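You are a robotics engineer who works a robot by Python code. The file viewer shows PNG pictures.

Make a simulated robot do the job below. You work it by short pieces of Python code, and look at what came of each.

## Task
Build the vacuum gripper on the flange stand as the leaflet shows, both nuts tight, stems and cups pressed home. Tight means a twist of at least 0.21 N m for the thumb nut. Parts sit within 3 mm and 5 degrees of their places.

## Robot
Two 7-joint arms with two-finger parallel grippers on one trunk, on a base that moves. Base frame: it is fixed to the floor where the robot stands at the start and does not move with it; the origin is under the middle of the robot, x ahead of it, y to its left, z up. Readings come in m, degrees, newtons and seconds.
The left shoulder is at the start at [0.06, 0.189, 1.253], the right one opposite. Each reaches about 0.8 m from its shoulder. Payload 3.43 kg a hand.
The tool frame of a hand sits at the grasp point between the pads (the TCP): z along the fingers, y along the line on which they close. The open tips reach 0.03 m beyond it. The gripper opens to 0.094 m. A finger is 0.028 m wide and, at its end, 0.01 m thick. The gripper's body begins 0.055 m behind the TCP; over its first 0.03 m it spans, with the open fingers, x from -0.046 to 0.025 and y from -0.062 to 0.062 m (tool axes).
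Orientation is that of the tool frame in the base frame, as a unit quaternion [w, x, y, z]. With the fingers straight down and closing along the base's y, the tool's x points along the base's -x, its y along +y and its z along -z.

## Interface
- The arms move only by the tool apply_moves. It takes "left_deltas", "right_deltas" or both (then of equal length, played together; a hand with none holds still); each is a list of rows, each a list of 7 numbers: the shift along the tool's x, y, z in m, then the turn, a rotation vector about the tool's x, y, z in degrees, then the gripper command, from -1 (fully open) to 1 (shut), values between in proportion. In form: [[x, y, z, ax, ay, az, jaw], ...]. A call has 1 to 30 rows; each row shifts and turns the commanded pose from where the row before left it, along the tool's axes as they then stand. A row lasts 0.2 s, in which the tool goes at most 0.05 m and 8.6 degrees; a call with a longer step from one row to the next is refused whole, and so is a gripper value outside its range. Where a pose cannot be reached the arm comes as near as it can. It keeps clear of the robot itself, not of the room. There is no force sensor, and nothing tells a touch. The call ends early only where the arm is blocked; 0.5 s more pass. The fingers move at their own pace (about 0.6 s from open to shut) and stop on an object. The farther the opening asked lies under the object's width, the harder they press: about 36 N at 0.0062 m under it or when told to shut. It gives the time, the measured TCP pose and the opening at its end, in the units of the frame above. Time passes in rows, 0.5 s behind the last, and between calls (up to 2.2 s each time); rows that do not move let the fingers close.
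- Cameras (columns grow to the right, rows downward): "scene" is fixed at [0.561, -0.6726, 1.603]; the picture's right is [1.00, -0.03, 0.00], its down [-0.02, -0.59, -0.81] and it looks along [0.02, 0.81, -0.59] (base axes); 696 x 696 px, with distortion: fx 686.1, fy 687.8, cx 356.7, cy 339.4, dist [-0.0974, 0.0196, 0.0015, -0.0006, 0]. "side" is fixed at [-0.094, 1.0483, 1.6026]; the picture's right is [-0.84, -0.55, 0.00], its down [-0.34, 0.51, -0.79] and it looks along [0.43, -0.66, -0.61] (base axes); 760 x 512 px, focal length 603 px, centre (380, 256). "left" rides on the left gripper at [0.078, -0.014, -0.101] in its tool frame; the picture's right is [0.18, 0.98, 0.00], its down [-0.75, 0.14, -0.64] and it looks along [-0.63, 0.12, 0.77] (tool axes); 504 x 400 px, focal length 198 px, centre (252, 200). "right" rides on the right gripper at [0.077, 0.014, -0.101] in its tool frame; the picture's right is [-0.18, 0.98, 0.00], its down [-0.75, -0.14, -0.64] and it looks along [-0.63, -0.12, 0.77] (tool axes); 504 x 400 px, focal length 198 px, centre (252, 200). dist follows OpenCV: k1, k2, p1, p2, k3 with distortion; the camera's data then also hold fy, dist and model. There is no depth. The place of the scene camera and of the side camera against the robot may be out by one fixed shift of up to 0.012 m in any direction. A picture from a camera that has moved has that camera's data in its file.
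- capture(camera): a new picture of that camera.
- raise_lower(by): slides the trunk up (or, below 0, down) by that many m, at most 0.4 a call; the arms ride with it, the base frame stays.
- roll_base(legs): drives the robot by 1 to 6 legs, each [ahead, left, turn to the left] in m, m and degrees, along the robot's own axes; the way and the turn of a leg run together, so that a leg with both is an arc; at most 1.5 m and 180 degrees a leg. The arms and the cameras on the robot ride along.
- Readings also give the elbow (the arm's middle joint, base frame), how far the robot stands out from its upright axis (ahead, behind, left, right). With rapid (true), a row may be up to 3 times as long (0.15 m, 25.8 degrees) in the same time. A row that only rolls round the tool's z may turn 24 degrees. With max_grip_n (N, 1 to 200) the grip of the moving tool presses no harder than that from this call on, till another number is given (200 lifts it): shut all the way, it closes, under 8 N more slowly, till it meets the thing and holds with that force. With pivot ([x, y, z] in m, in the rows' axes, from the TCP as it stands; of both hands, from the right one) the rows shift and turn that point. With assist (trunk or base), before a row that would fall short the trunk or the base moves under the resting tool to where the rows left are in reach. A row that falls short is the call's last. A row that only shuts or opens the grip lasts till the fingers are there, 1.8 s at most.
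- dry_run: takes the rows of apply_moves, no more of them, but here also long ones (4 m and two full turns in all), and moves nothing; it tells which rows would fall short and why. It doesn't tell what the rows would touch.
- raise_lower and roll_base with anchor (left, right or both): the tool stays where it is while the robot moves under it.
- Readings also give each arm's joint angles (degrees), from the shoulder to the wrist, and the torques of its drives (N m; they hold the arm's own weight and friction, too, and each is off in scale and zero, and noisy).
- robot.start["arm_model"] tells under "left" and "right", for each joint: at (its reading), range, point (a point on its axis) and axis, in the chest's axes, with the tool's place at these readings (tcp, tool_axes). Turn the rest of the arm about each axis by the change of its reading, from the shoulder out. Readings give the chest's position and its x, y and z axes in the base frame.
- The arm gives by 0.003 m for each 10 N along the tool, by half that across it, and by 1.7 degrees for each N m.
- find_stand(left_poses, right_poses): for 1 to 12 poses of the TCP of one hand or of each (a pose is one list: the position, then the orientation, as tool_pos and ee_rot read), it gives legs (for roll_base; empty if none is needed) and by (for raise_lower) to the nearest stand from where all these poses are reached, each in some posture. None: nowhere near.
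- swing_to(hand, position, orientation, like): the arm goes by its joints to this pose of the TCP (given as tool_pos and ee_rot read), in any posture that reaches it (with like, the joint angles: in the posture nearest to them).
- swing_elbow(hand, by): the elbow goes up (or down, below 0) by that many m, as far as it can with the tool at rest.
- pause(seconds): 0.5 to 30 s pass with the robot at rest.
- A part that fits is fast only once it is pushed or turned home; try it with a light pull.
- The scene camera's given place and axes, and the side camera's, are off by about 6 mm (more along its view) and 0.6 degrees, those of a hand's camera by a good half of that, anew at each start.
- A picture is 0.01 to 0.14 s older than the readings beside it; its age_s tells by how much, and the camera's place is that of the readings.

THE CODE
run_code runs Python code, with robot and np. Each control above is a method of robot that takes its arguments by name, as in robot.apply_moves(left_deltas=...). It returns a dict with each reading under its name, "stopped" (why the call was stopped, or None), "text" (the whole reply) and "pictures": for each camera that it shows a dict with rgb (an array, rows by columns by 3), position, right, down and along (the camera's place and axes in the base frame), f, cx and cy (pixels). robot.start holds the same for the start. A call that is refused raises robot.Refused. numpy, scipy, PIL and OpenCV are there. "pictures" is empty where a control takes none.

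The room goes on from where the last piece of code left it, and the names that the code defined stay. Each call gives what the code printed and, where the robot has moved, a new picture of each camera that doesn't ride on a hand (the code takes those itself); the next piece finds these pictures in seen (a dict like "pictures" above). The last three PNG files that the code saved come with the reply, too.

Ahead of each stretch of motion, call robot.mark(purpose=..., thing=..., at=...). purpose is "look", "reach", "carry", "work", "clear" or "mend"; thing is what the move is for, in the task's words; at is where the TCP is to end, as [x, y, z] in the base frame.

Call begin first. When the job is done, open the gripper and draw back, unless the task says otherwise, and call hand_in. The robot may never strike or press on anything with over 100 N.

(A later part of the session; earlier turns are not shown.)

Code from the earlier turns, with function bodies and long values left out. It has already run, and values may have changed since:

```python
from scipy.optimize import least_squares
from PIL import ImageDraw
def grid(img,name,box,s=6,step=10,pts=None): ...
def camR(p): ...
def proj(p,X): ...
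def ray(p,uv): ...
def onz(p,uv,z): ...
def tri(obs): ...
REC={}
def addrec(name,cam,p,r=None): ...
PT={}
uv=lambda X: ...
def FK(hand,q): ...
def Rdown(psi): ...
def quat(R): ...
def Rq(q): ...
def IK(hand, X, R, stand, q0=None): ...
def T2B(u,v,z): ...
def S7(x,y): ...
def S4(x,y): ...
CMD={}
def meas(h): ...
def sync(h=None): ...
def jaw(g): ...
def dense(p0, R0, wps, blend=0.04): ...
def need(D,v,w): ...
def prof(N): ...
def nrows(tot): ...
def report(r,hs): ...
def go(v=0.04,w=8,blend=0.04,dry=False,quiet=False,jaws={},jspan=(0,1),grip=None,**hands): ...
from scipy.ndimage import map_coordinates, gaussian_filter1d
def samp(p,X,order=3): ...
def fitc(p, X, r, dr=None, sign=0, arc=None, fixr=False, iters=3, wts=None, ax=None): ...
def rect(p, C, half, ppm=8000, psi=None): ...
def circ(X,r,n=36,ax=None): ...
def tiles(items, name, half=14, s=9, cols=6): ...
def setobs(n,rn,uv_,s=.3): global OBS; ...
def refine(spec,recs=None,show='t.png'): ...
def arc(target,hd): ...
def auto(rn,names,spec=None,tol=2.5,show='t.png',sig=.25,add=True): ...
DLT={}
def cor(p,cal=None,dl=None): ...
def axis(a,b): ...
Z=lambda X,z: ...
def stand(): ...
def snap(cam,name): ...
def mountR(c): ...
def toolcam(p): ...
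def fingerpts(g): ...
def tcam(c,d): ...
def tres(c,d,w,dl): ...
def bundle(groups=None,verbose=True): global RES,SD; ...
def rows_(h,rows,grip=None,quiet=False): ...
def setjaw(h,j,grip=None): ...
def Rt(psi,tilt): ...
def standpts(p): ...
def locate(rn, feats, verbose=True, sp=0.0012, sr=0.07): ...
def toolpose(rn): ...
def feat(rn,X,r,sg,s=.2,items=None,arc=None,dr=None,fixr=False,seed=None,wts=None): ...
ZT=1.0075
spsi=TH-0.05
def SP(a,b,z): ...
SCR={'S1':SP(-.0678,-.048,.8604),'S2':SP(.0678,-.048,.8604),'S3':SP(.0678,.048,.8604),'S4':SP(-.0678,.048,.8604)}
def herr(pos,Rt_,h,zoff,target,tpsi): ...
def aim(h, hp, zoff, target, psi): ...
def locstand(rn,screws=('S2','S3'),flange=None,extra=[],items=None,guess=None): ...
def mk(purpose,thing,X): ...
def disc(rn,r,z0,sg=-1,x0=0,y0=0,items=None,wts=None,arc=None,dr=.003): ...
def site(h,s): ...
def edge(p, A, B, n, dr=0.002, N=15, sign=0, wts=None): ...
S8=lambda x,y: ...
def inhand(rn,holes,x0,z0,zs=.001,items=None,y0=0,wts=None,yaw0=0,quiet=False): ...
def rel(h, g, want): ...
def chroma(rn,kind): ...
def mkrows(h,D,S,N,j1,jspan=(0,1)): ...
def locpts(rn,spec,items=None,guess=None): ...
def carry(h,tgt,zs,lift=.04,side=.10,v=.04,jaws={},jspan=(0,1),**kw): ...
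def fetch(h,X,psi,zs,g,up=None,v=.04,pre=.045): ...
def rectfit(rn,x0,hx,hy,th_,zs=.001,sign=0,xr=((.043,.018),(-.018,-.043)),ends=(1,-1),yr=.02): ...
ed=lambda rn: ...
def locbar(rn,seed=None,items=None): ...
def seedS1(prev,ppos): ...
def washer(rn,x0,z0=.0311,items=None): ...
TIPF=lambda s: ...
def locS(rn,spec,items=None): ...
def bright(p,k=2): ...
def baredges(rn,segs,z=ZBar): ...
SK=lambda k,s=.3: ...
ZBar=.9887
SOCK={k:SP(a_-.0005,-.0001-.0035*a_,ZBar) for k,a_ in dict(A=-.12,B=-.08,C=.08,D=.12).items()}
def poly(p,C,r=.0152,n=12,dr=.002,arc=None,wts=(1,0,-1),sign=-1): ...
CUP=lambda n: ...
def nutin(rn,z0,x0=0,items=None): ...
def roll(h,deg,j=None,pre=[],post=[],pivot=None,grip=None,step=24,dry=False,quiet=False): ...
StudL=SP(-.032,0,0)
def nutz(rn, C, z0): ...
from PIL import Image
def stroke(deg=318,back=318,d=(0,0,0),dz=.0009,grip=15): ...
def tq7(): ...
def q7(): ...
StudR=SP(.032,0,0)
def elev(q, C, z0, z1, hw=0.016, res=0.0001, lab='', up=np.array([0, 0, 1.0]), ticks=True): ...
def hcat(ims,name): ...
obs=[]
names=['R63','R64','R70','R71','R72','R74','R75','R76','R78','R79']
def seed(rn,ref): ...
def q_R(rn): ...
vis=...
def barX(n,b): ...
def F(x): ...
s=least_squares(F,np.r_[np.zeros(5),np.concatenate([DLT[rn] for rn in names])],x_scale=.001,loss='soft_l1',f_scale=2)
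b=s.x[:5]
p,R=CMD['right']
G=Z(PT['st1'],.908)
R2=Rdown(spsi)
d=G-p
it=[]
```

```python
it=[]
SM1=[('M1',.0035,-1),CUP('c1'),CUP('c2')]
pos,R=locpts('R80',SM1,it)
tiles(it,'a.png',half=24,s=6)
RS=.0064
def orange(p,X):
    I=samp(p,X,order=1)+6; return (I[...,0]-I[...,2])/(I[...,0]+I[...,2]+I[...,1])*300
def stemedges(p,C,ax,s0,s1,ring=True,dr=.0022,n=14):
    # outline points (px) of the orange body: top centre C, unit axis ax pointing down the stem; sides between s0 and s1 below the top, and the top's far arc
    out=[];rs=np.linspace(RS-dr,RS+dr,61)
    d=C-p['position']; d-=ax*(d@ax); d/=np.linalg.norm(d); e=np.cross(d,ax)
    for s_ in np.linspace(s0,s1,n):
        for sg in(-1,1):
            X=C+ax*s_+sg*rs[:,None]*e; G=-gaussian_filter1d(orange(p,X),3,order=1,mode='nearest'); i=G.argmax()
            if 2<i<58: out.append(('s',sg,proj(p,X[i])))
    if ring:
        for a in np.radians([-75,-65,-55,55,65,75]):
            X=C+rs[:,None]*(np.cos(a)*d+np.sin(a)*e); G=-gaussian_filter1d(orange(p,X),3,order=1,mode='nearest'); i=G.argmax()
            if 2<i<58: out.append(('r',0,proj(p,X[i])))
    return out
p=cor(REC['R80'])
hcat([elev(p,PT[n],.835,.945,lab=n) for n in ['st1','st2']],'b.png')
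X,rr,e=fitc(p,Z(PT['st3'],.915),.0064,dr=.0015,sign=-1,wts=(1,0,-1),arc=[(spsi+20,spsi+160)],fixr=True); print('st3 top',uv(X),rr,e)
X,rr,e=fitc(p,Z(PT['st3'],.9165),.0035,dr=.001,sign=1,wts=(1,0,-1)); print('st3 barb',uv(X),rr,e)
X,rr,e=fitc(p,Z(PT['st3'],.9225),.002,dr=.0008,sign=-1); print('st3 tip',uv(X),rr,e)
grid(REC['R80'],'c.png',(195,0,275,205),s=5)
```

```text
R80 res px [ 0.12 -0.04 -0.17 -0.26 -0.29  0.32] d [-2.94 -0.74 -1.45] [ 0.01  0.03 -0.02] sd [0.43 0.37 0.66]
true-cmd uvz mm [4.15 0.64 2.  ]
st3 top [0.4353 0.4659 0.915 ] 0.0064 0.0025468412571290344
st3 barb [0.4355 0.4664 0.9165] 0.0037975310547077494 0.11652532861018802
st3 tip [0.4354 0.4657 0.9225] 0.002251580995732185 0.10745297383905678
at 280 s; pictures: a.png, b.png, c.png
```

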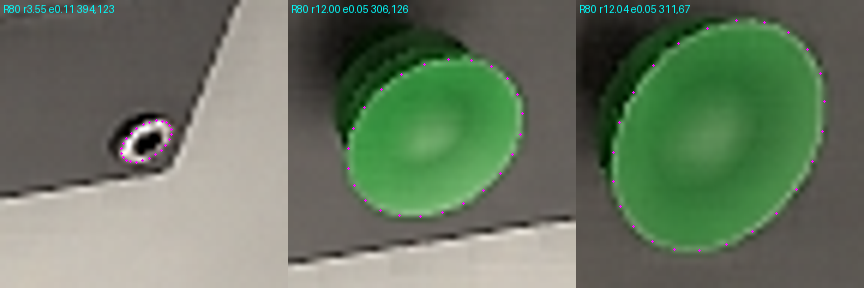

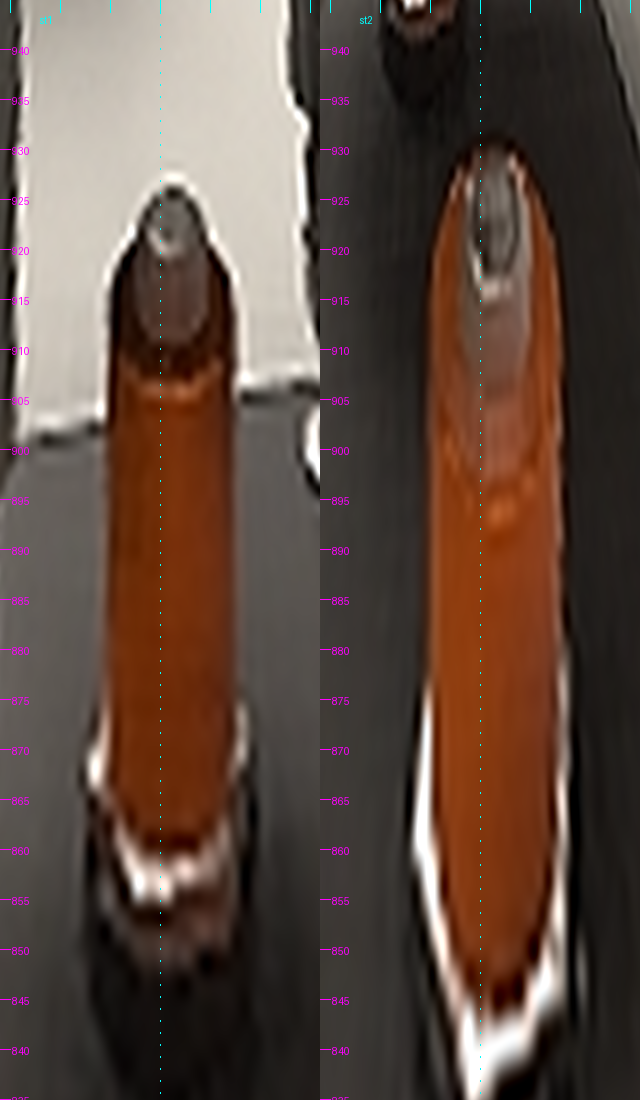

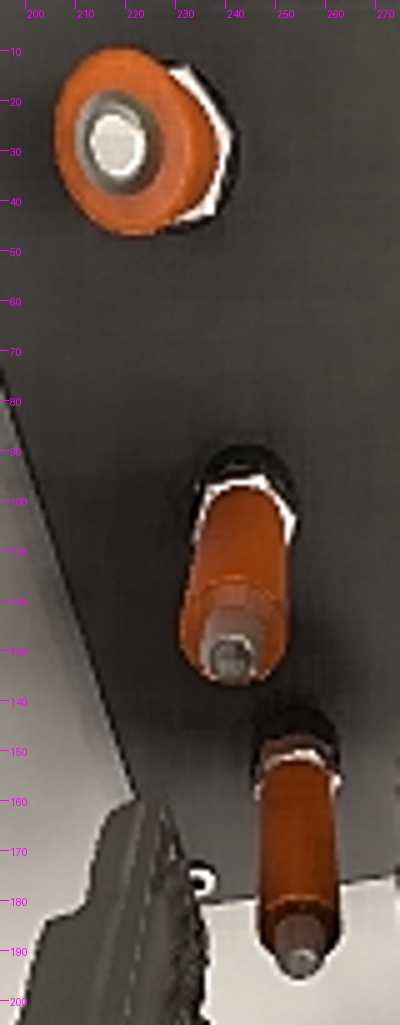

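```python
def hidden_by_hand(p,c):
    # crude mask: gripper body and fingers in the right hand's picture
    x,y=c; g=p.get('gap',.04)
    if y>243-(x-135)*.115 and 105<x<410: return True
    hw=g/2*1330
    if y>156 and 255-hw-42<x<255-hw+5: return True
    if y>147 and 254+hw-4<x<254+hw+42: return True
    return False
MN=['R24','R26','R31','R36','R37','R39','R51','R52','R66','R68','R80']
MN=[k for k in MN if k in DLT]
def matobs(rn,items=None):
    p=cor(REC[rn]); o=[]
    for n in ['M1','M2','M3','M4']:
        c=proj(p,PT[n])
        if (PT[n]-p['position'])@p['along']>.03 and 8<c[0]<496 and 8<c[1]<300 and not any(hidden_by_hand(p,c+d) for d in[(5,0),(-5,0),(0,5)]):
            it=[];f=feat(rn,PT[n],.0035,-1,items=it,dr=.002); o.append((rn,n,'pt',f[1],.15))
            if items is not None: items+=it
    for n in ['c1','c2','c3','c4']:
        cs=proj(p,circ(PT[n],.0125,16))
        if (PT[n]-p['position'])@p['along']>.03 and cs.min()>2 and cs[:,0].max()<502 and not any(hidden_by_hand(p,c) for c in cs):
            d=PT[n]-p['position']; az=np.degrees(np.arctan2(d[1],d[0]))
            X,rr,e=fitc(p,PT[n],.012,dr=.003,sign=-1,wts=(-1,1,0),arc=[(az-95,az+95)],fixr=True);X,rr,e=fitc(p,X,.012,dr=.0012,sign=-1,wts=(-1,1,0),arc=[(az-95,az+95)],fixr=True)
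            o.append((rn,n,'pt',proj(p,X),.2))
            if items is not None: items.append((p,proj(p,X),proj(p,circ(X,.012,24)),f'{rn} {n} e{e:.2f}'))
    for n in ['st1','st2','st3','st4']:
        C=Z(PT[n],.915); cs=proj(p,np.array([C+[0,0,.01],C,C-[0,0,.02],C-[0,0,.04]]))
        if (C-p['position'])@p['along']>.03 and cs.min()>14 and cs[:,0].max()<490 and not any(hidden_by_hand(p,c+d) for c in cs for d in[(8,0),(-8,0)]):
            E=stemedges(p,C,np.array([0,0,-1.]),.004,.036,n=6)
            for k,sg,c in E: o.append((rn,n,k,c,.3))
            if items is not None: items.append((p,cs[1]*.5+cs[2]*.5,[c for k,sg,c in E],f'{rn} {n}'))
    return o
it=[];MO=sum([matobs(rn,it) for rn in MN],[])
print(MN,len(it))
tiles(it,'a.png',half=30,s=2.4,cols=10)
```

```text
['R24', 'R26', 'R31', 'R36', 'R37', 'R39', 'R51', 'R52', 'R66', 'R68', 'R80'] 33
at 280 s; pictures: a.png
```

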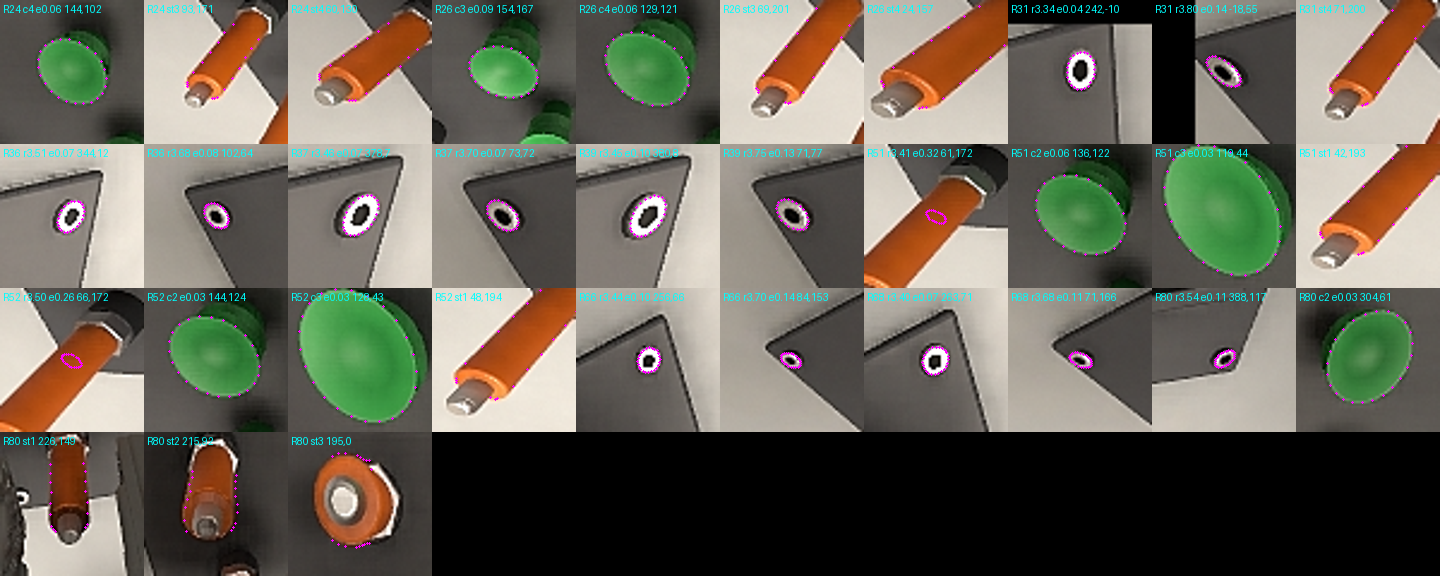

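```python
def orange(p,X):
    I=samp(p,X,order=3); return I[...,0]-I[...,2]
MO=sum([matobs(rn) for rn in MN],[]); MO=[o for o in MO if o[1]!='M4']
p=cor(REC['R80'])
X,rr,e=fitc(p,PT['c1'],.012,dr=.002,sign=-1,wts=(-1,1,0),arc=[(spsi+100,spsi+290)],fixr=True); MO.append(('R80','c1','pt',proj(p,X),.2))
MO=[o for o in MO if not(o[0]=='R80' and o[1]=='st3')]
for n,sd in [('st3',(218.3,28.9)),('st2',(241.3,131.2)),('st1',(255,192))]:
    X,rr,e=fitc(p,onz(p,np.array(sd),.9225),.00225,dr=.0007,sign=-1,fixr=True); print(n,proj(p,X),uv(X),e); MO.append(('R80',n,'tip',np.array(sd) if n!='st3' else proj(p,X),.25))
ST_=['st1','st2','st3','st4'];CU=['c1','c2','c3','c4']
def model(x):
    P={n:Z(PT[n],.9225+x[16])+[x[2*i],x[2*i+1],0] for i,n in enumerate(ST_)}
    P.update({n:PT[n]+[x[8+2*i],x[9+2*i],x[17]] for i,n in enumerate(CU)}); return P
def F(x):
    P=model(x); D={rn:cor(REC[rn],dl=x[20+6*i:26+6*i]) for i,rn in enumerate(MN)}; r=[]
    for rn,n,k,c,sg in MO:
        p=D[rn]
        if k in('pt','tip'): r+=list((proj(p,P.get(n,PT[n]))-c)/sg)
        elif k=='s':
            d=ray(p,c); d2=d[:2]/np.linalg.norm(d[:2]); w=(P[n]-p['position'])[:2]; r.append((abs(w[0]*d2[1]-w[1]*d2[0])-RS-x[18])/.0002)
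        else: r.append((np.linalg.norm((onz(p,c,.915+x[19])-P[n])[:2])-RS-x[18])/.0003)
    for i,rn in enumerate(MN):
        d=x[20+6*i:26+6*i]; r+=list((d[:3]-DLT[rn][:3])/(.003 if rn=='R80' else .0008))+list(d[3:]/np.radians(.07))
    Q=np.array([uv(P[n]) for n in ST_+CU])[:,:2]
    for a in(0,4):
        r+=list((np.diff(Q[a:a+4,0])-.045)/.0003)+list(np.diff(Q[a:a+4,1])/.0003)
    return np.r_[r,x[:16]/.002,x[16:20]/.002]
s=least_squares(F,np.r_[np.zeros(20),np.concatenate([DLT[rn] for rn in MN])],x_scale=.001,loss='soft_l1',f_scale=2)
P=model(s.x); sd=np.sqrt(np.diag(np.linalg.inv(s.jac.T@s.jac)))
for n in P: print(n,np.round(uv(P[n])*1000,2))
print('dz tip,cup,dr,dz ring',np.round(s.x[16:20]*1000,2),np.round(sd[:20]*1000,2),'rms',np.sqrt(np.mean(s.fun**2)))
for i,rn in enumerate(MN): print(rn,np.round((s.x[20+6*i:23+6*i]-DLT[rn][:3])*1000,2),np.round(np.degrees(s.x[23+6*i:26+6*i]),2))
```

```text
st3 [218.6939  28.5102] [0.4354 0.4656 0.9225] 0.10554189074257975
st2 [242.0625 130.9616] [0.3904 0.4654 0.9225] 0.17066297276194545
st1 [255.1572 192.2895] [0.3454 0.4659 0.9225] 0.07883125092849838
st1 [345.06 464.89 921.69]
st2 [389.84 464.94 921.69]
st3 [434.78 464.73 921.69]
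st4 [479.51 464.83 921.69]
c1 [344.99 400.12 879.24]
c2 [389.9  400.16 879.24]
c3 [434.75 400.2  879.23]
c4 [479.6  400.19 879.23]
dz tip,cup,dr,dz ring [-0.81  0.78 -0.14 -0.32] [0.22 0.27 0.19 0.26 0.15 0.25 0.13 0.26 0.29 0.21 0.22 0.18 0.19 0.2  0.18 0.25 0.38 0.31 0.02 0.23] rms 0.5279101033308373
R24 [ 0.14  0.32 -0.04] [ 0.01 -0.01 -0.01]
R26 [ 0.27  0.58 -0.43] [-0.01 -0.   -0.01]
R31 [ 0.05 -0.09 -0.03] [ 0.01  0.09 -0.14]
R36 [-0.02  0.04 -0.08] [-0.    0.05 -0.08]
R37 [-0.03  0.01 -0.03] [-0.    0.04 -0.07]
R39 [-0.04 -0.03  0.01] [-0.    0.07 -0.13]
R51 [ 0.13  0.04 -0.29] [-0.01 -0.02  0.03]
R52 [-0.07  0.36  0.1 ] [ 0.01  0.01 -0.03]
R66 [-0.02 -0.05  0.06] [ 0.   -0.01  0.03]
R68 [-0.21  0.01  0.04] [-0.    0.   -0.02]
R80 [ 1.06 -0.33  1.03] [-0.01  0.02 -0.03]
at 280 s; pictures: none, as the robot has not moved
```

```python
for i,rn in enumerate(MN): DLT[rn]=s.x[20+6*i:26+6*i]
PT.update(P); ZTIP=P['st1'][2]; ZRING=.915+s.x[19]; RS=RS+s.x[18]
pos,R=toolpose('R80'); print(uv(pos-CMD['right'][0])*1000)
CMD['right']=(pos,CMD['right'][1])
HS=np.array([-.001,-.0001,-.0145,0])
tg=aim('right',HS,0,PT['st1'],spsi)
mk('reach','first stem',tg[0])
go(right=[(tg[0]+[0,0,.010],tg[1]),tg],v=.012,blend=.005)
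snap('right','R81')
def tipfeat(rn,n,items=None):
    p=cor(REC[rn]); X,rr,e=fitc(p,PT[n],.00225,dr=.0011,sign=-1,fixr=True);X,rr,e=fitc(p,X,.00225,dr=.0006,sign=-1,fixr=True)
    if items is not None: items.append((p,proj(p,X),proj(p,circ(X,rr,12)),n))
    return (PT[n],proj(p,X),.25)
def locmat(rn,screws,cups,stems,items=None,guess=None):
    pos,R=guess or CMD['right']; t=toolcam(REC[rn]); q=cor(REC[rn],dl=0)
    DLT[rn]=np.r_[camR(q).T@(pos+R@t['position']-q['position']),0,0,0]
    for k in range(3):
        it=[];fs=[];p=cor(REC[rn])
        for n in screws:
            c=proj(p,PT[n])
            if 6<c[0]<498 and 6<c[1]<300: fs.append(feat(rn,PT[n],.0035,-1,items=it,dr=.003 if k==0 else .0015))
        for n in cups:
            cs=proj(p,circ(PT[n],.0125,16))
            if cs.min()>1 and cs[:,0].max()<503:
                d=PT[n]-p['position']; az=np.degrees(np.arctan2(d[1],d[0]))
                X,rr,e=fitc(p,PT[n],.012,dr=.004 if k==0 else .0015,sign=-1,wts=(-1,1,0),arc=[(az-95,az+95)],fixr=True);X,rr,e=fitc(p,X,.012,dr=.0012,sign=-1,wts=(-1,1,0),arc=[(az-95,az+95)],fixr=True)
                fs.append((PT[n],proj(p,X),.25)); it.append((p,proj(p,X),proj(p,circ(X,.012,24)),n))
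        if k:
            for n in stems:
                c=proj(p,PT[n])
                if 8<c[0]<496 and 8<c[1]<236: fs.append(tipfeat(rn,n,it))
        out=locate(rn,fs,verbose=k==2,sp=.002)
    if items is not None: items+=it
    print('true-cmd uvz mm',np.round(uv(out[0]-CMD['right'][0])*1000,2)); return out
it=[];pos,R=locmat('R81',['M1'],['c1','c2'],['st1','st2','st3'],it)
print('stem in tool',np.round(R.T@(PT['st1']-pos)*1000,2))
tiles(it,'a.png',half=24,s=5)
```

```text
[ 3.5247 -0.2945  1.0206]
t=280.9 right pos [0.5592 0.14   0.9077] err mm [-3.45  1.42  0.51] deg [-0.11  0.04 -0.23] gap 0.0336 q [4.7, 42.0, 38.6, 83.4, -0.2, 15.9, -94.3] tq [-0.81, -14.35, -8.39, -2.88, 0.18, -0.09, -0.02]
R81 res px [ 0.05 -0.15  0.01  0.28  0.16  0.24  0.03 -0.2  -0.32 -0.07  0.05  0.01] d [-0.75  0.38 -0.66] [-0.    0.03  0.02] sd [0.12 0.16 0.13]
true-cmd uvz mm [-1.27  0.21 -1.07]
stem in tool [  0.29   0.13 -15.57]
at 281 s; pictures: scene, side, a.png
```

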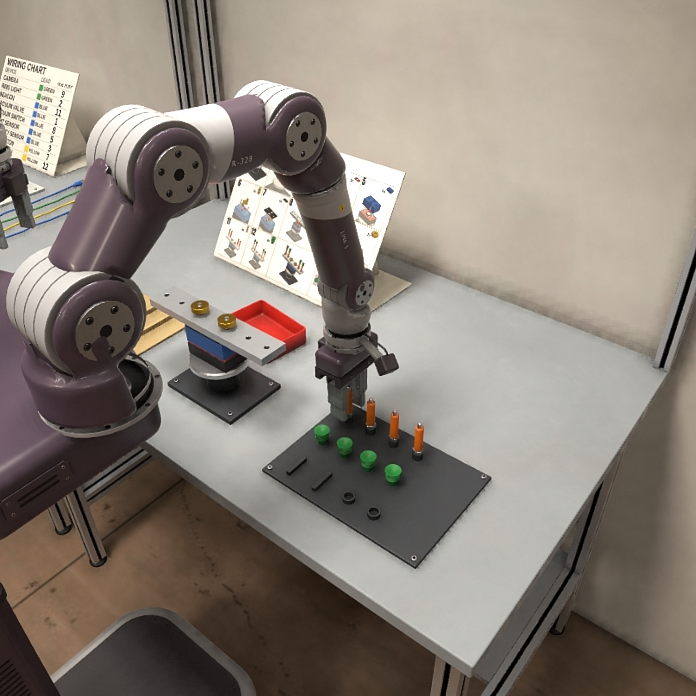

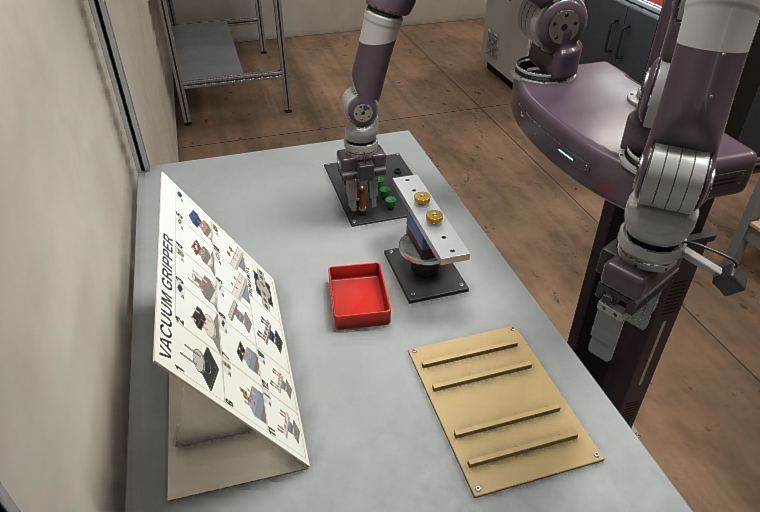

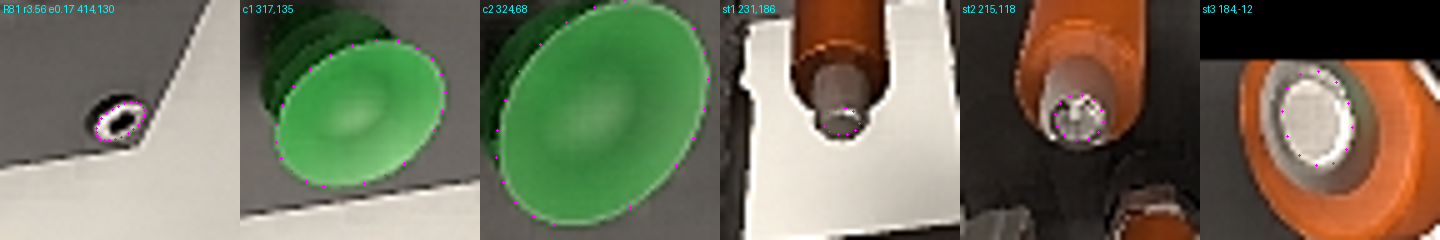

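```python
CMD['right']=(pos,CMD['right'][1])
rows_('right',[[0,0,0,0,0,0,1]],grip=200)
snap('right','R82')
it=[];pos,R=locmat('R82',['M1'],['c1','c2'],['st2','st3'],it)
print('stem in tool',np.round(R.T@(PT['st1']-pos)*1000,2))
def stemtool(rn,hp,name=None):
    t=toolcam(REC[rn]); return elev(t,hp[:3]*[1,1,1],-.066,.03,up=np.array([0,0,-1.]),lab=rn,hw=.012)
H1=np.r_[R.T@(PT['st1']-pos),0]
hcat([stemtool('R81',H1),stemtool('R82',H1)],'a.png')
grid(REC['R82'],'b.png',(225,140,285,225),s=10)
```

```text
t=281.4 right pos [0.5593 0.14   0.908 ] err mm [-2.51  0.45  1.88] deg [-0.11  0.04 -0.23] gap 0.0117 q [4.7, 42.0, 38.6, 83.4, -0.3, 16.0, -94.2] tq [-0.77, -14.21, -8.64, -3.0, 0.15, -0.04, -0.03]
R82 res px [ 0.07 -0.24  0.03  0.3   0.13  0.33 -0.22 -0.37  0.02  0.07] d [-0.52  0.43 -0.77] [-0.01  0.05  0.  ] sd [0.13 0.19 0.16]
true-cmd uvz mm [ 0.05 -0.08  0.38]
stem in tool [  0.25   0.06 -15.19]
at 281 s; pictures: scene, side, a.png, b.png
```

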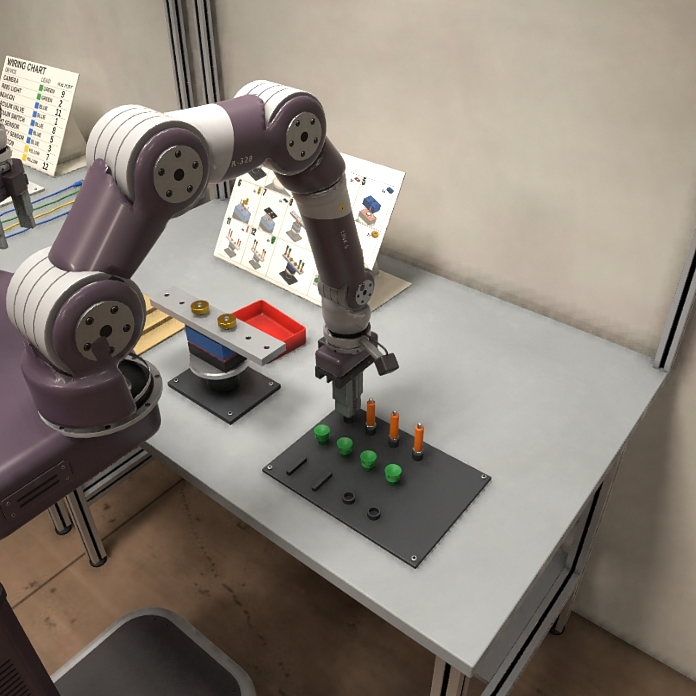

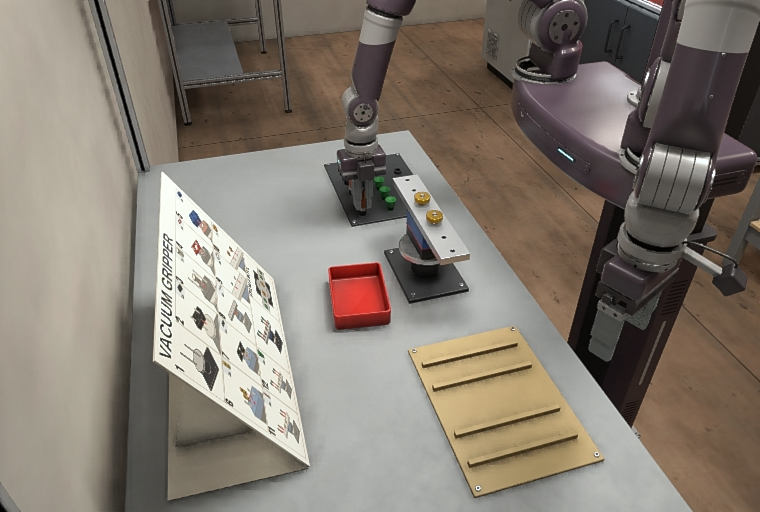

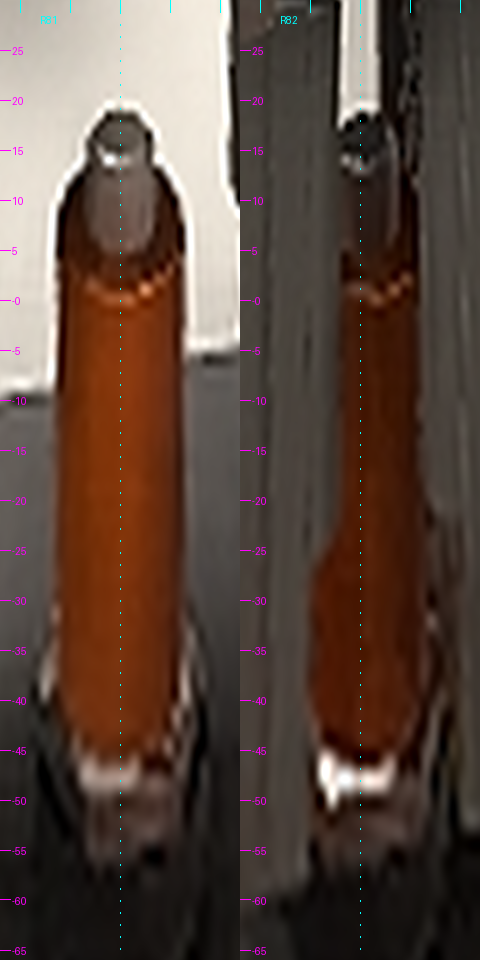

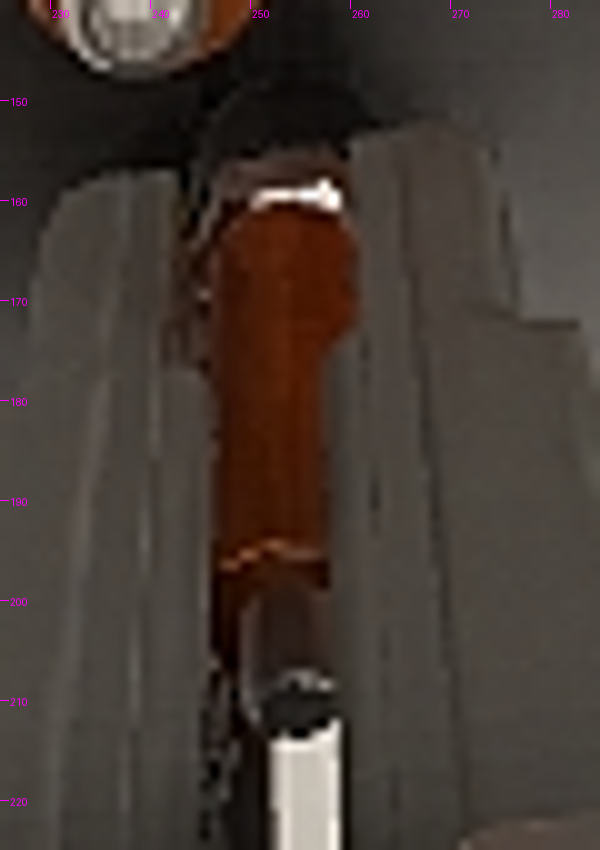

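```python
HS=np.array([.00025,-.00025,-.0153,0]); LS=.070
def carry_stem(k,HS,gapz=.005):
    site('right','stand')
    tg=aim('right',HS,LS,SOCK[k]+[0,0,gapz],spsi)
    mk('carry',{'A':'first','B':'second','C':'third','D':'fourth'}[k]+' stem',tg[0]-[0,0,gapz+.011])
    p,R=CMD['right']; d=tg[0]-p; d[2]=0; L=np.linalg.norm(d); d/=L
    # the bar's right end lies at u=0.26: be high before it
    s1=max(0,min(.06,uv(p)[0]-.315))
    go(right=[(Z(p,1.0),R),(Z(p+d*s1,1.085),R),(Z(tg[0],1.085),tg[1]),tg],blend=.025,v=.04)
carry_stem('A',HS)
snap('right','R83'); it=[]
SSA=[SK('B',.2),(Z(StudL,ZT),.0031,-1,{'dr':.0008,'s':.25}),(SCR['S1'],.0034,-1)]
pos,R=locpts('R83',SSA,it)
e,dy=herr(pos,R,HS,LS,SOCK['A'],spsi)
tiles(it,'a.png',half=14,s=7)
Image.fromarray(REC['R83']['rgb']).resize((1008,800),Image.BICUBIC).save('b.png')
p=cor(REC['R83'])
grid(REC['R83'],'c.png',(230,135,280,185),s=14,pts=proj(p,circ(SOCK['A'],.0046,24)))
```

```text
t=284.9 right pos [0.2535 0.3117 1.0483] err mm [-1.95  2.53 -0.49] deg [-0.11  0.04 -0.23] gap 0.0117 q [-45.1, 33.1, 26.2, 80.2, -0.1, 40.5, -44.6] tq [-0.66, -14.82, -10.43, -5.12, 0.13, 0.09, -0.07]
R83 res px [-0.07  0.05  0.12 -0.12 -0.08  0.07] d [-1.52 -1.87 -3.45] [-0.02 -0.04 -0.  ] sd [0.22 0.38 0.45]
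true-cmd uvz mm [-0.33  1.29 -0.07]
part off: u,v,z mm [-0.15  1.28  4.93] yaw -0.19 tilt (u,v) deg [ 0.18 -0.01]
at 285 s; pictures: scene, side, a.png, b.png, c.png
```

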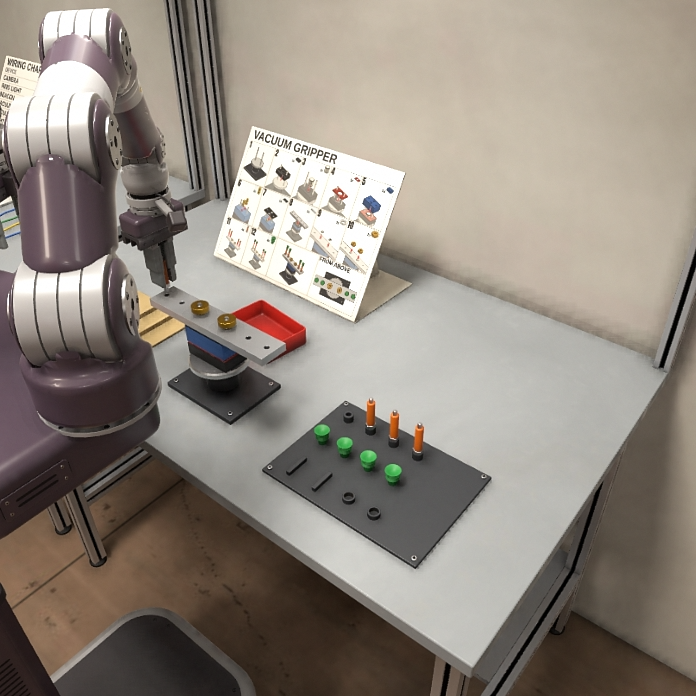

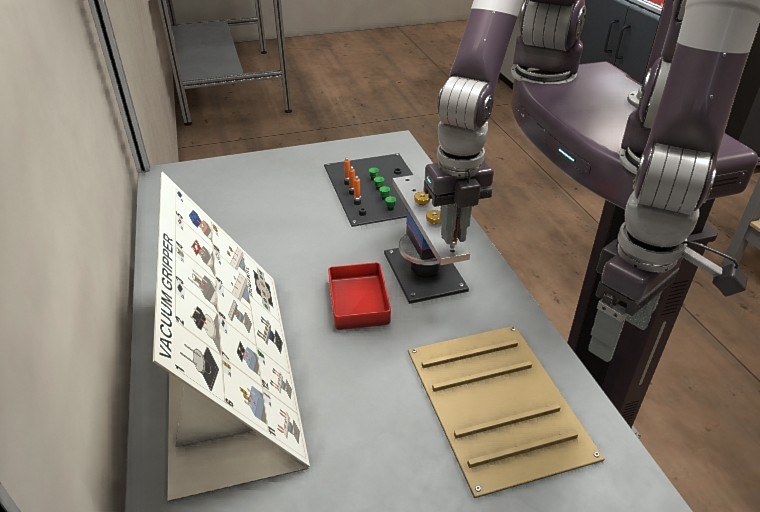

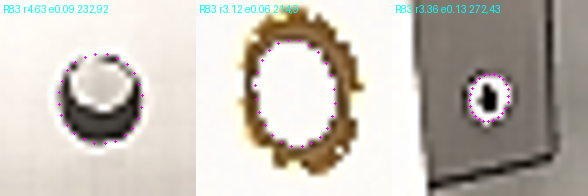

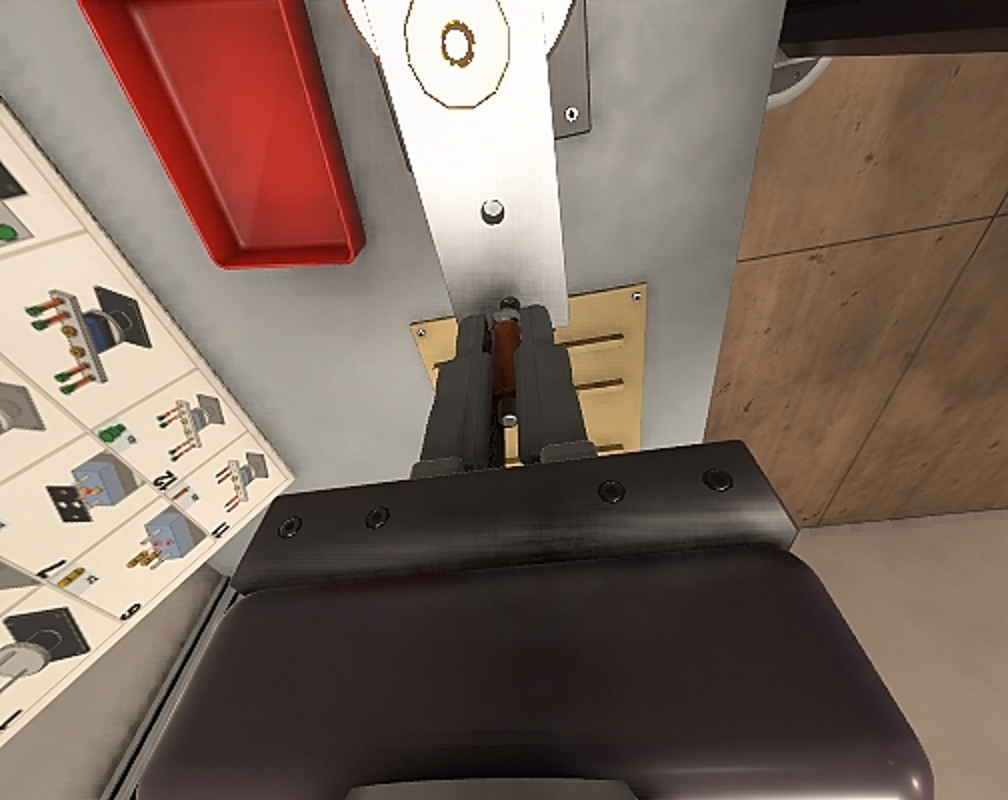

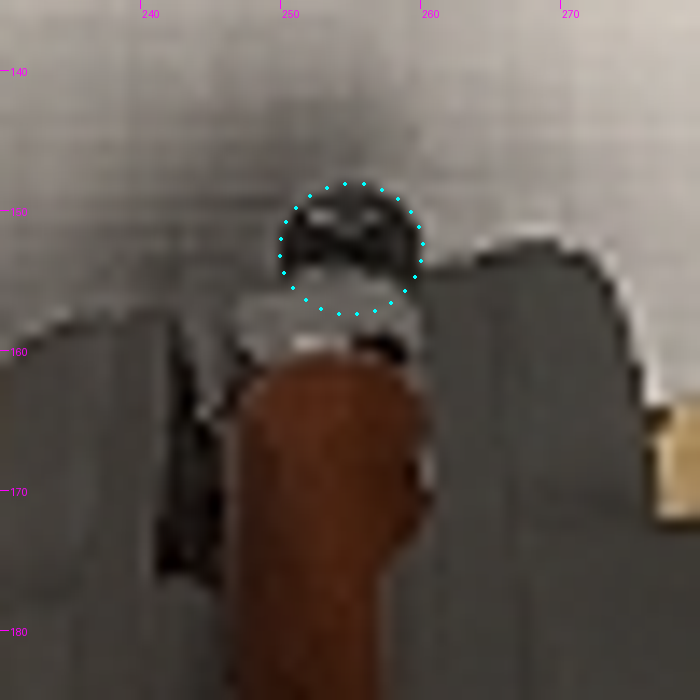

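```python
t=toolcam(REC['R83'])
pts=np.vstack([proj(t,circ(HS[:3]+[0,0,.0682],.004,20)),proj(t,circ(HS[:3]+[0,0,.0517],.0063,24)),proj(t,circ(HS[:3],.00225,12)),proj(t,circ(HS[:3]+[0,0,.007],.0063,24))])
grid(REC['R83'],'a.png',(235,143,275,220),s=12,pts=pts)
hcat([stemtool('R81',H1),stemtool('R82',H1),stemtool('R83',H1)],'b.png')
snap('scene','S21'); snap('side','D21')
a=Image.fromarray(REC['S21']['rgb']).crop((150,255,195,305)).resize((540,600),Image.BICUBIC);b_=Image.fromarray(REC['D21']['rgb']).crop((430,215,475,265)).resize((540,600),Image.BICUBIC);hcat([a,b_],'c.png')
```

```text
at 285 s; pictures: a.png, b.png, c.png
```

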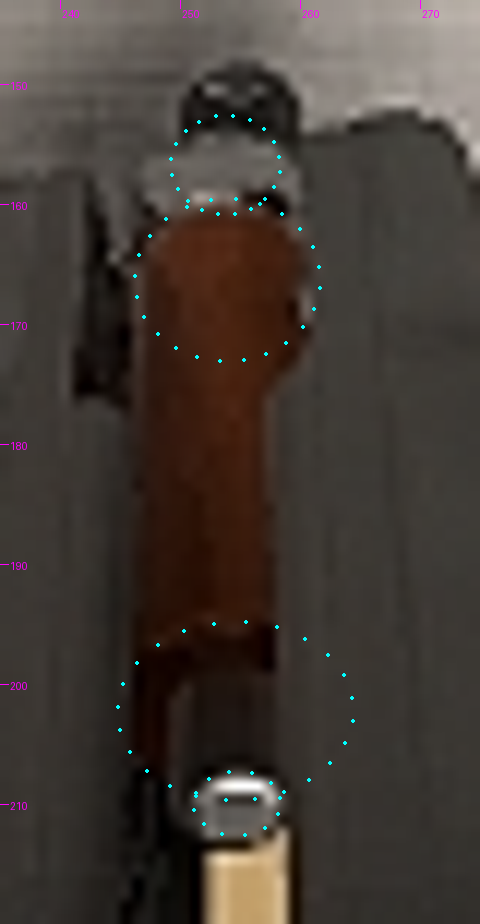

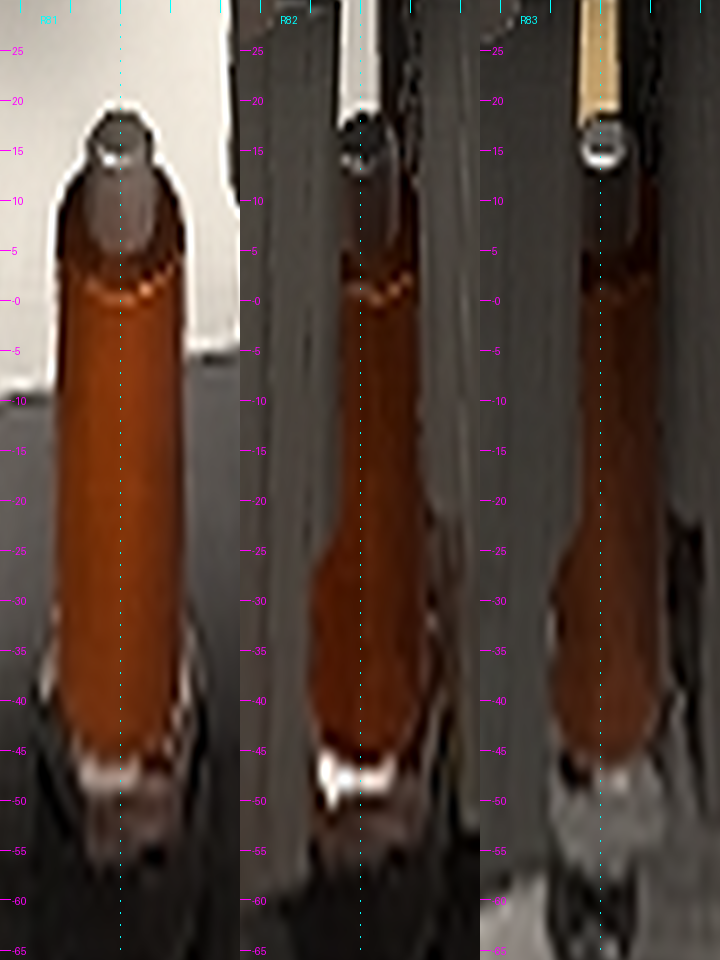

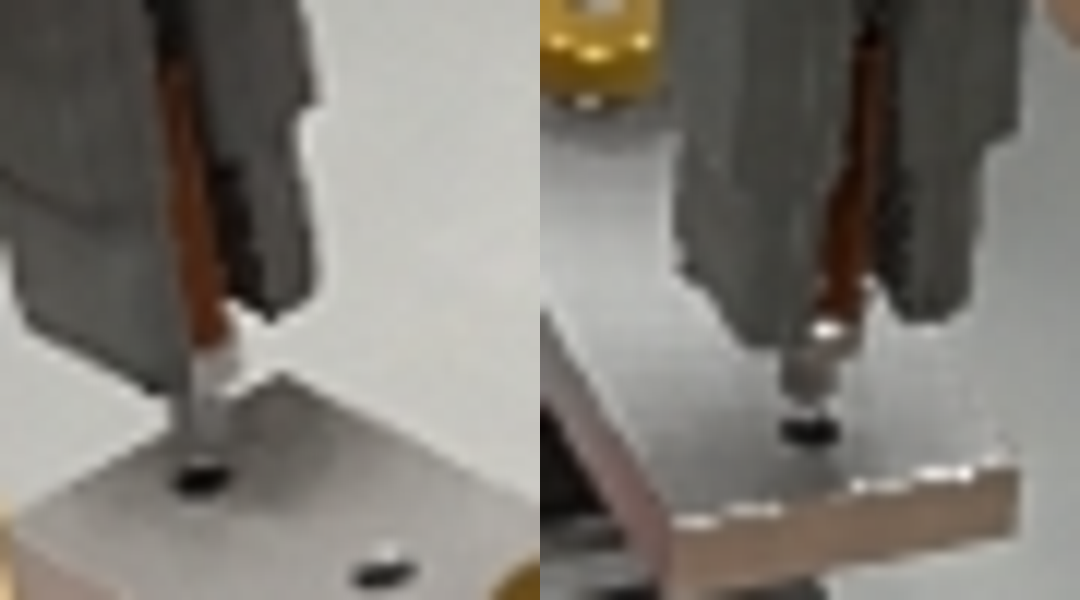

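```python
LS=.068
def lower(k,HS,pos,z,v=.003,via=None):
    CMD['right']=(pos,CMD['right'][1]); w=[aim('right',HS,LS,SOCK[k]+[0,0,zz],spsi) for zz in ([via] if via is not None else [])+[z]]
    go(right=w,v=v,blend=.001)
def look(rn,spec,k,HS):
    snap('right',rn); pos,R=locpts(rn,spec); e,dy=herr(pos,R,HS,LS,SOCK[k],spsi); return pos,R,e
lower('A',HS,pos,.0015,via=.004)
pos,R,e=look('R84',SSA,'A',HS)
grid(REC['R84'],'a.png',(230,135,280,185),s=10,pts=proj(cor(REC['R84']),circ(SOCK['A'],.0046,24)))
if np.linalg.norm(e[:2])<.0006:
    lower('A',HS,pos-[e[0]*.5,e[1]*.5,0],-.004,v=.002)
    pos,R,e=look('R85',SSA,'A',HS)
    grid(REC['R85'],'b.png',(230,135,280,185),s=10,pts=proj(cor(REC['R85']),circ(SOCK['A'],.0046,24)))
```

```text
t=285.5 right pos [0.2521 0.3096 1.0427] err mm [-3.35  0.43 -0.59] deg [-0.08 -0.22 -0.08] gap 0.0117 q [-45.4, 33.6, 26.5, 80.2, -0.1, 39.7, -44.4] tq [-1.0, -14.98, -10.05, -4.6, 0.16, -0.05, -0.04]
R84 res px [-0.11  0.09  0.17 -0.07 -0.08 -0.05] d [-1.28 -1.68 -2.76] [ 0.01 -0.04 -0.01] sd [0.21 0.36 0.42]
true-cmd uvz mm [-0.79 -0.53  0.18]
part off: u,v,z mm [-0.6  -0.55  1.68] yaw -0.12 tilt (u,v) deg [ 0.2  -0.02]
at 286 s; pictures: scene, side, a.png
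```

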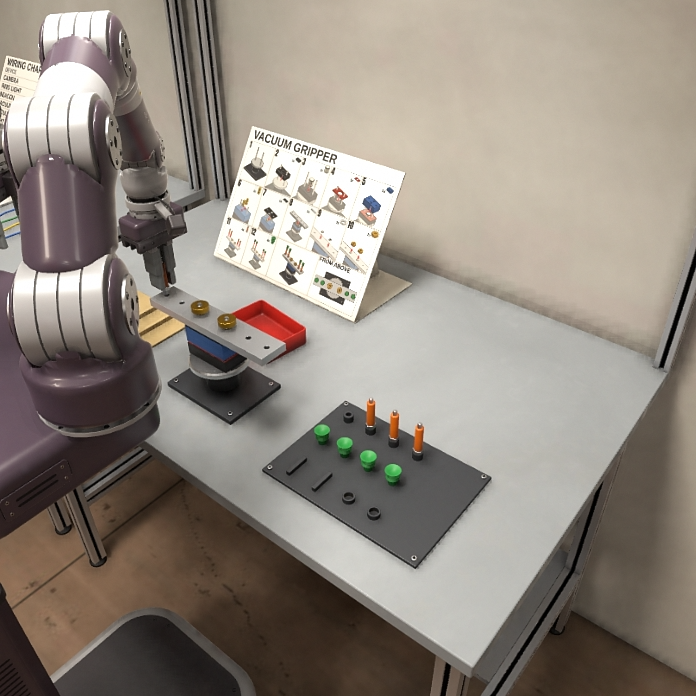

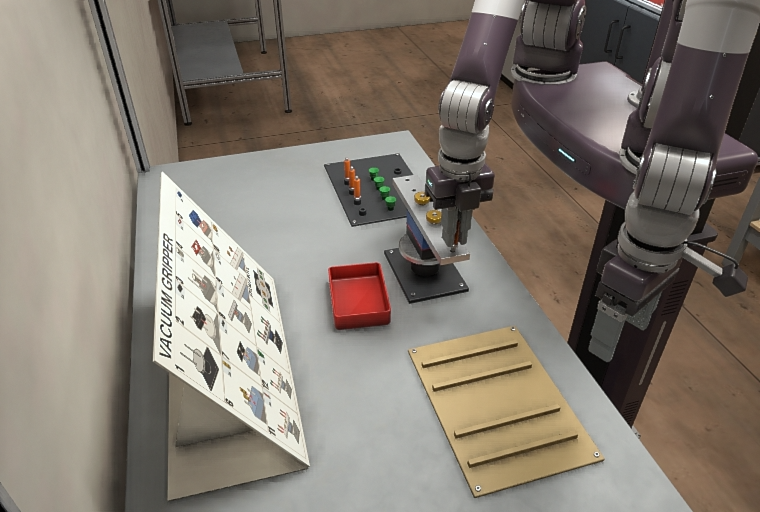

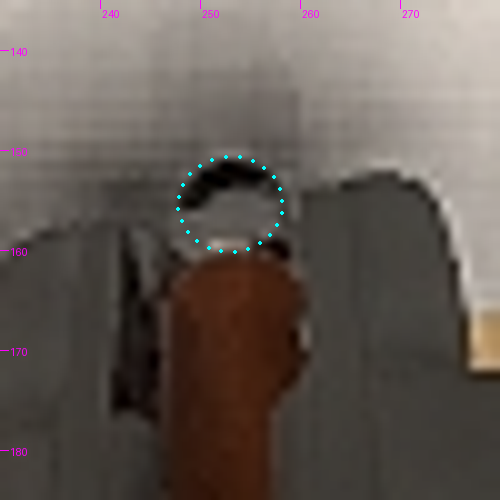

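```python
c=CMD['right'][0]; pe=c+(pos-c)*[.7,.7,1]
lower('A',HS,pe,-.004,v=.002,via=.0005)
pos,R,e=look('R85',SSA,'A',HS)
grid(REC['R85'],'b.png',(230,135,280,225),s=8,pts=proj(cor(REC['R85']),circ(SOCK['A'],.0046,24)))
```

```text
t=286.5 right pos [0.2525 0.3101 1.0385] err mm [-2.95  0.93  0.71] deg [-0.15 -0.07 -0.08] gap 0.0117 q [-45.2, 34.1, 26.7, 80.0, -0.1, 39.2, -44.5] tq [-0.65, -14.95, -10.22, -4.82, 0.19, -0.07, -0.06]
R85 res px [-0.09  0.03  0.07 -0.03  0.03 -0.02] d [ 0.01 -1.02 -2.19] [ 0.01 -0.    0.01] sd [0.2  0.33 0.39]
true-cmd uvz mm [-0.3  -0.    0.36]
part off: u,v,z mm [-0.11 -0.01 -3.64] yaw -0.15 tilt (u,v) deg [ 0.21 -0.  ]
at 287 s; pictures: scene, side, b.png
```

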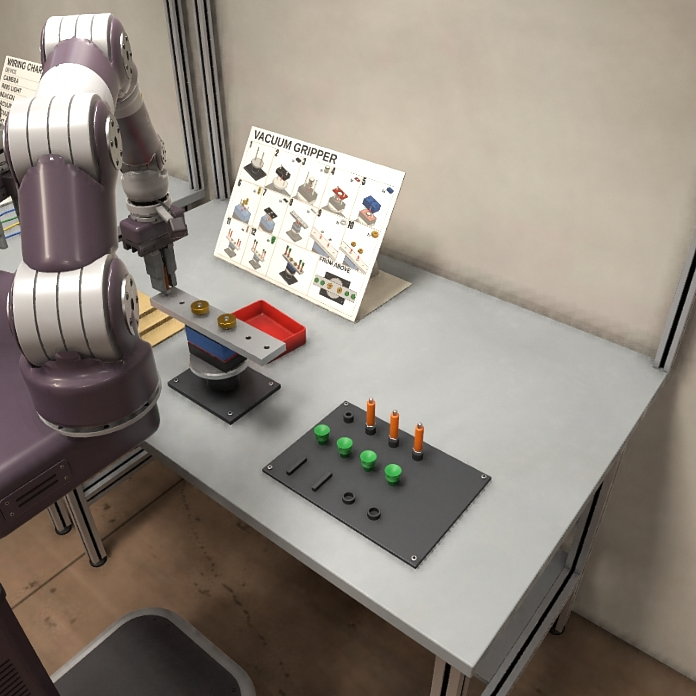

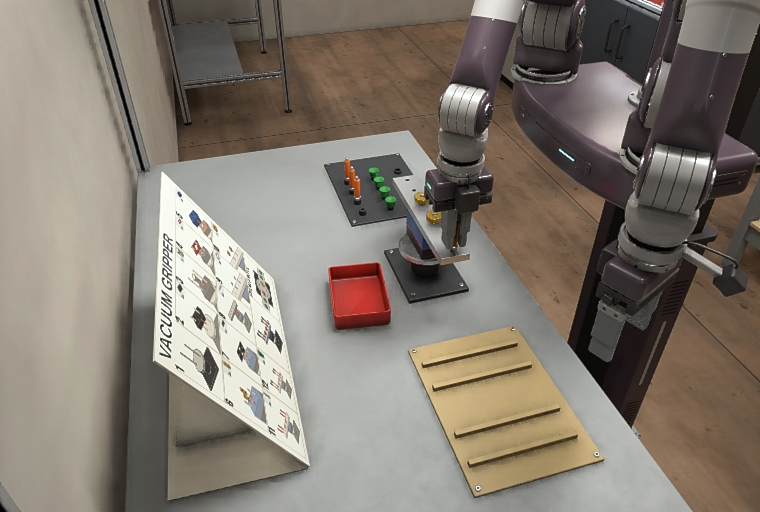

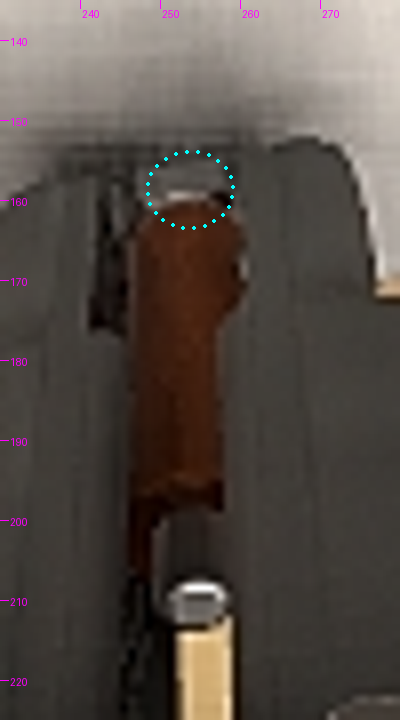

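```python
mk('work','first stem',CMD['right'][0]-[0,0,.006])
def push(dz,v=.002):
    p,R=CMD['right']; go(right=[(p-[0,0,dz],R)],v=v)
def tipz(rn,HS):
    # where the barb's tip is in the hand now (its x taken as known)
    t=toolcam(REC[rn]); X,rr,e=fitc(t,HS[:3],.0031,dr=.0016,sign=1,arc=[(140,220)],fixr=True) 
    return X
push(.007); pos,R,e=look('R86',SSA,'A',HS)
push(.003); pos,R,e=look('R87',SSA,'A',HS)
hcat([stemtool(k,H1) for k in['R85','R86','R87']],'b.png')
```

```text
t=287.8 right pos [0.252  0.3105 1.0316] err mm [-3.45  1.33  0.81] deg [-0.08 -0.22 -0.08] gap 0.0117 q [-45.3, 34.7, 27.1, 79.8, -0.1, 38.4, -44.4] tq [-0.85, -14.07, -9.52, -4.38, 0.22, -0.09, -0.06]
R86 res px [-0.09  0.05  0.11 -0.08 -0.02  0.04] d [-0.98 -0.37 -2.94] [-0.01 -0.02  0.01] sd [0.19 0.32 0.37]
true-cmd uvz mm [-0.31 -0.3   1.65]
part off: u,v,z mm [-0.18 -0.23 -9.35] yaw -0.12 tilt (u,v) deg [0.15 0.07]
t=288.4 right pos [0.2531 0.3088 1.0321] err mm [-2.35 -0.37  4.31] deg [-0.08 -0.22 -0.08] gap 0.0117 q [-45.3, 35.0, 27.0, 79.5, -0.2, 38.4, -44.4] tq [-1.02, -11.53, -8.29, -4.46, 0.41, -0.54, -0.08]
R87 res px [-0.16  0.12  0.22 -0.07 -0.08 -0.1 ] d [-2.37 -1.11 -3.58] [ 0.03 -0.04 -0.01] sd [0.2  0.33 0.38]
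true-cmd uvz mm [-0.   -0.1   3.63]
part off: u,v,z mm [  0.15  -0.07 -10.36] yaw -0.11 tilt (u,v) deg [0.16 0.03]
at 288 s; pictures: scene, side, b.png
```

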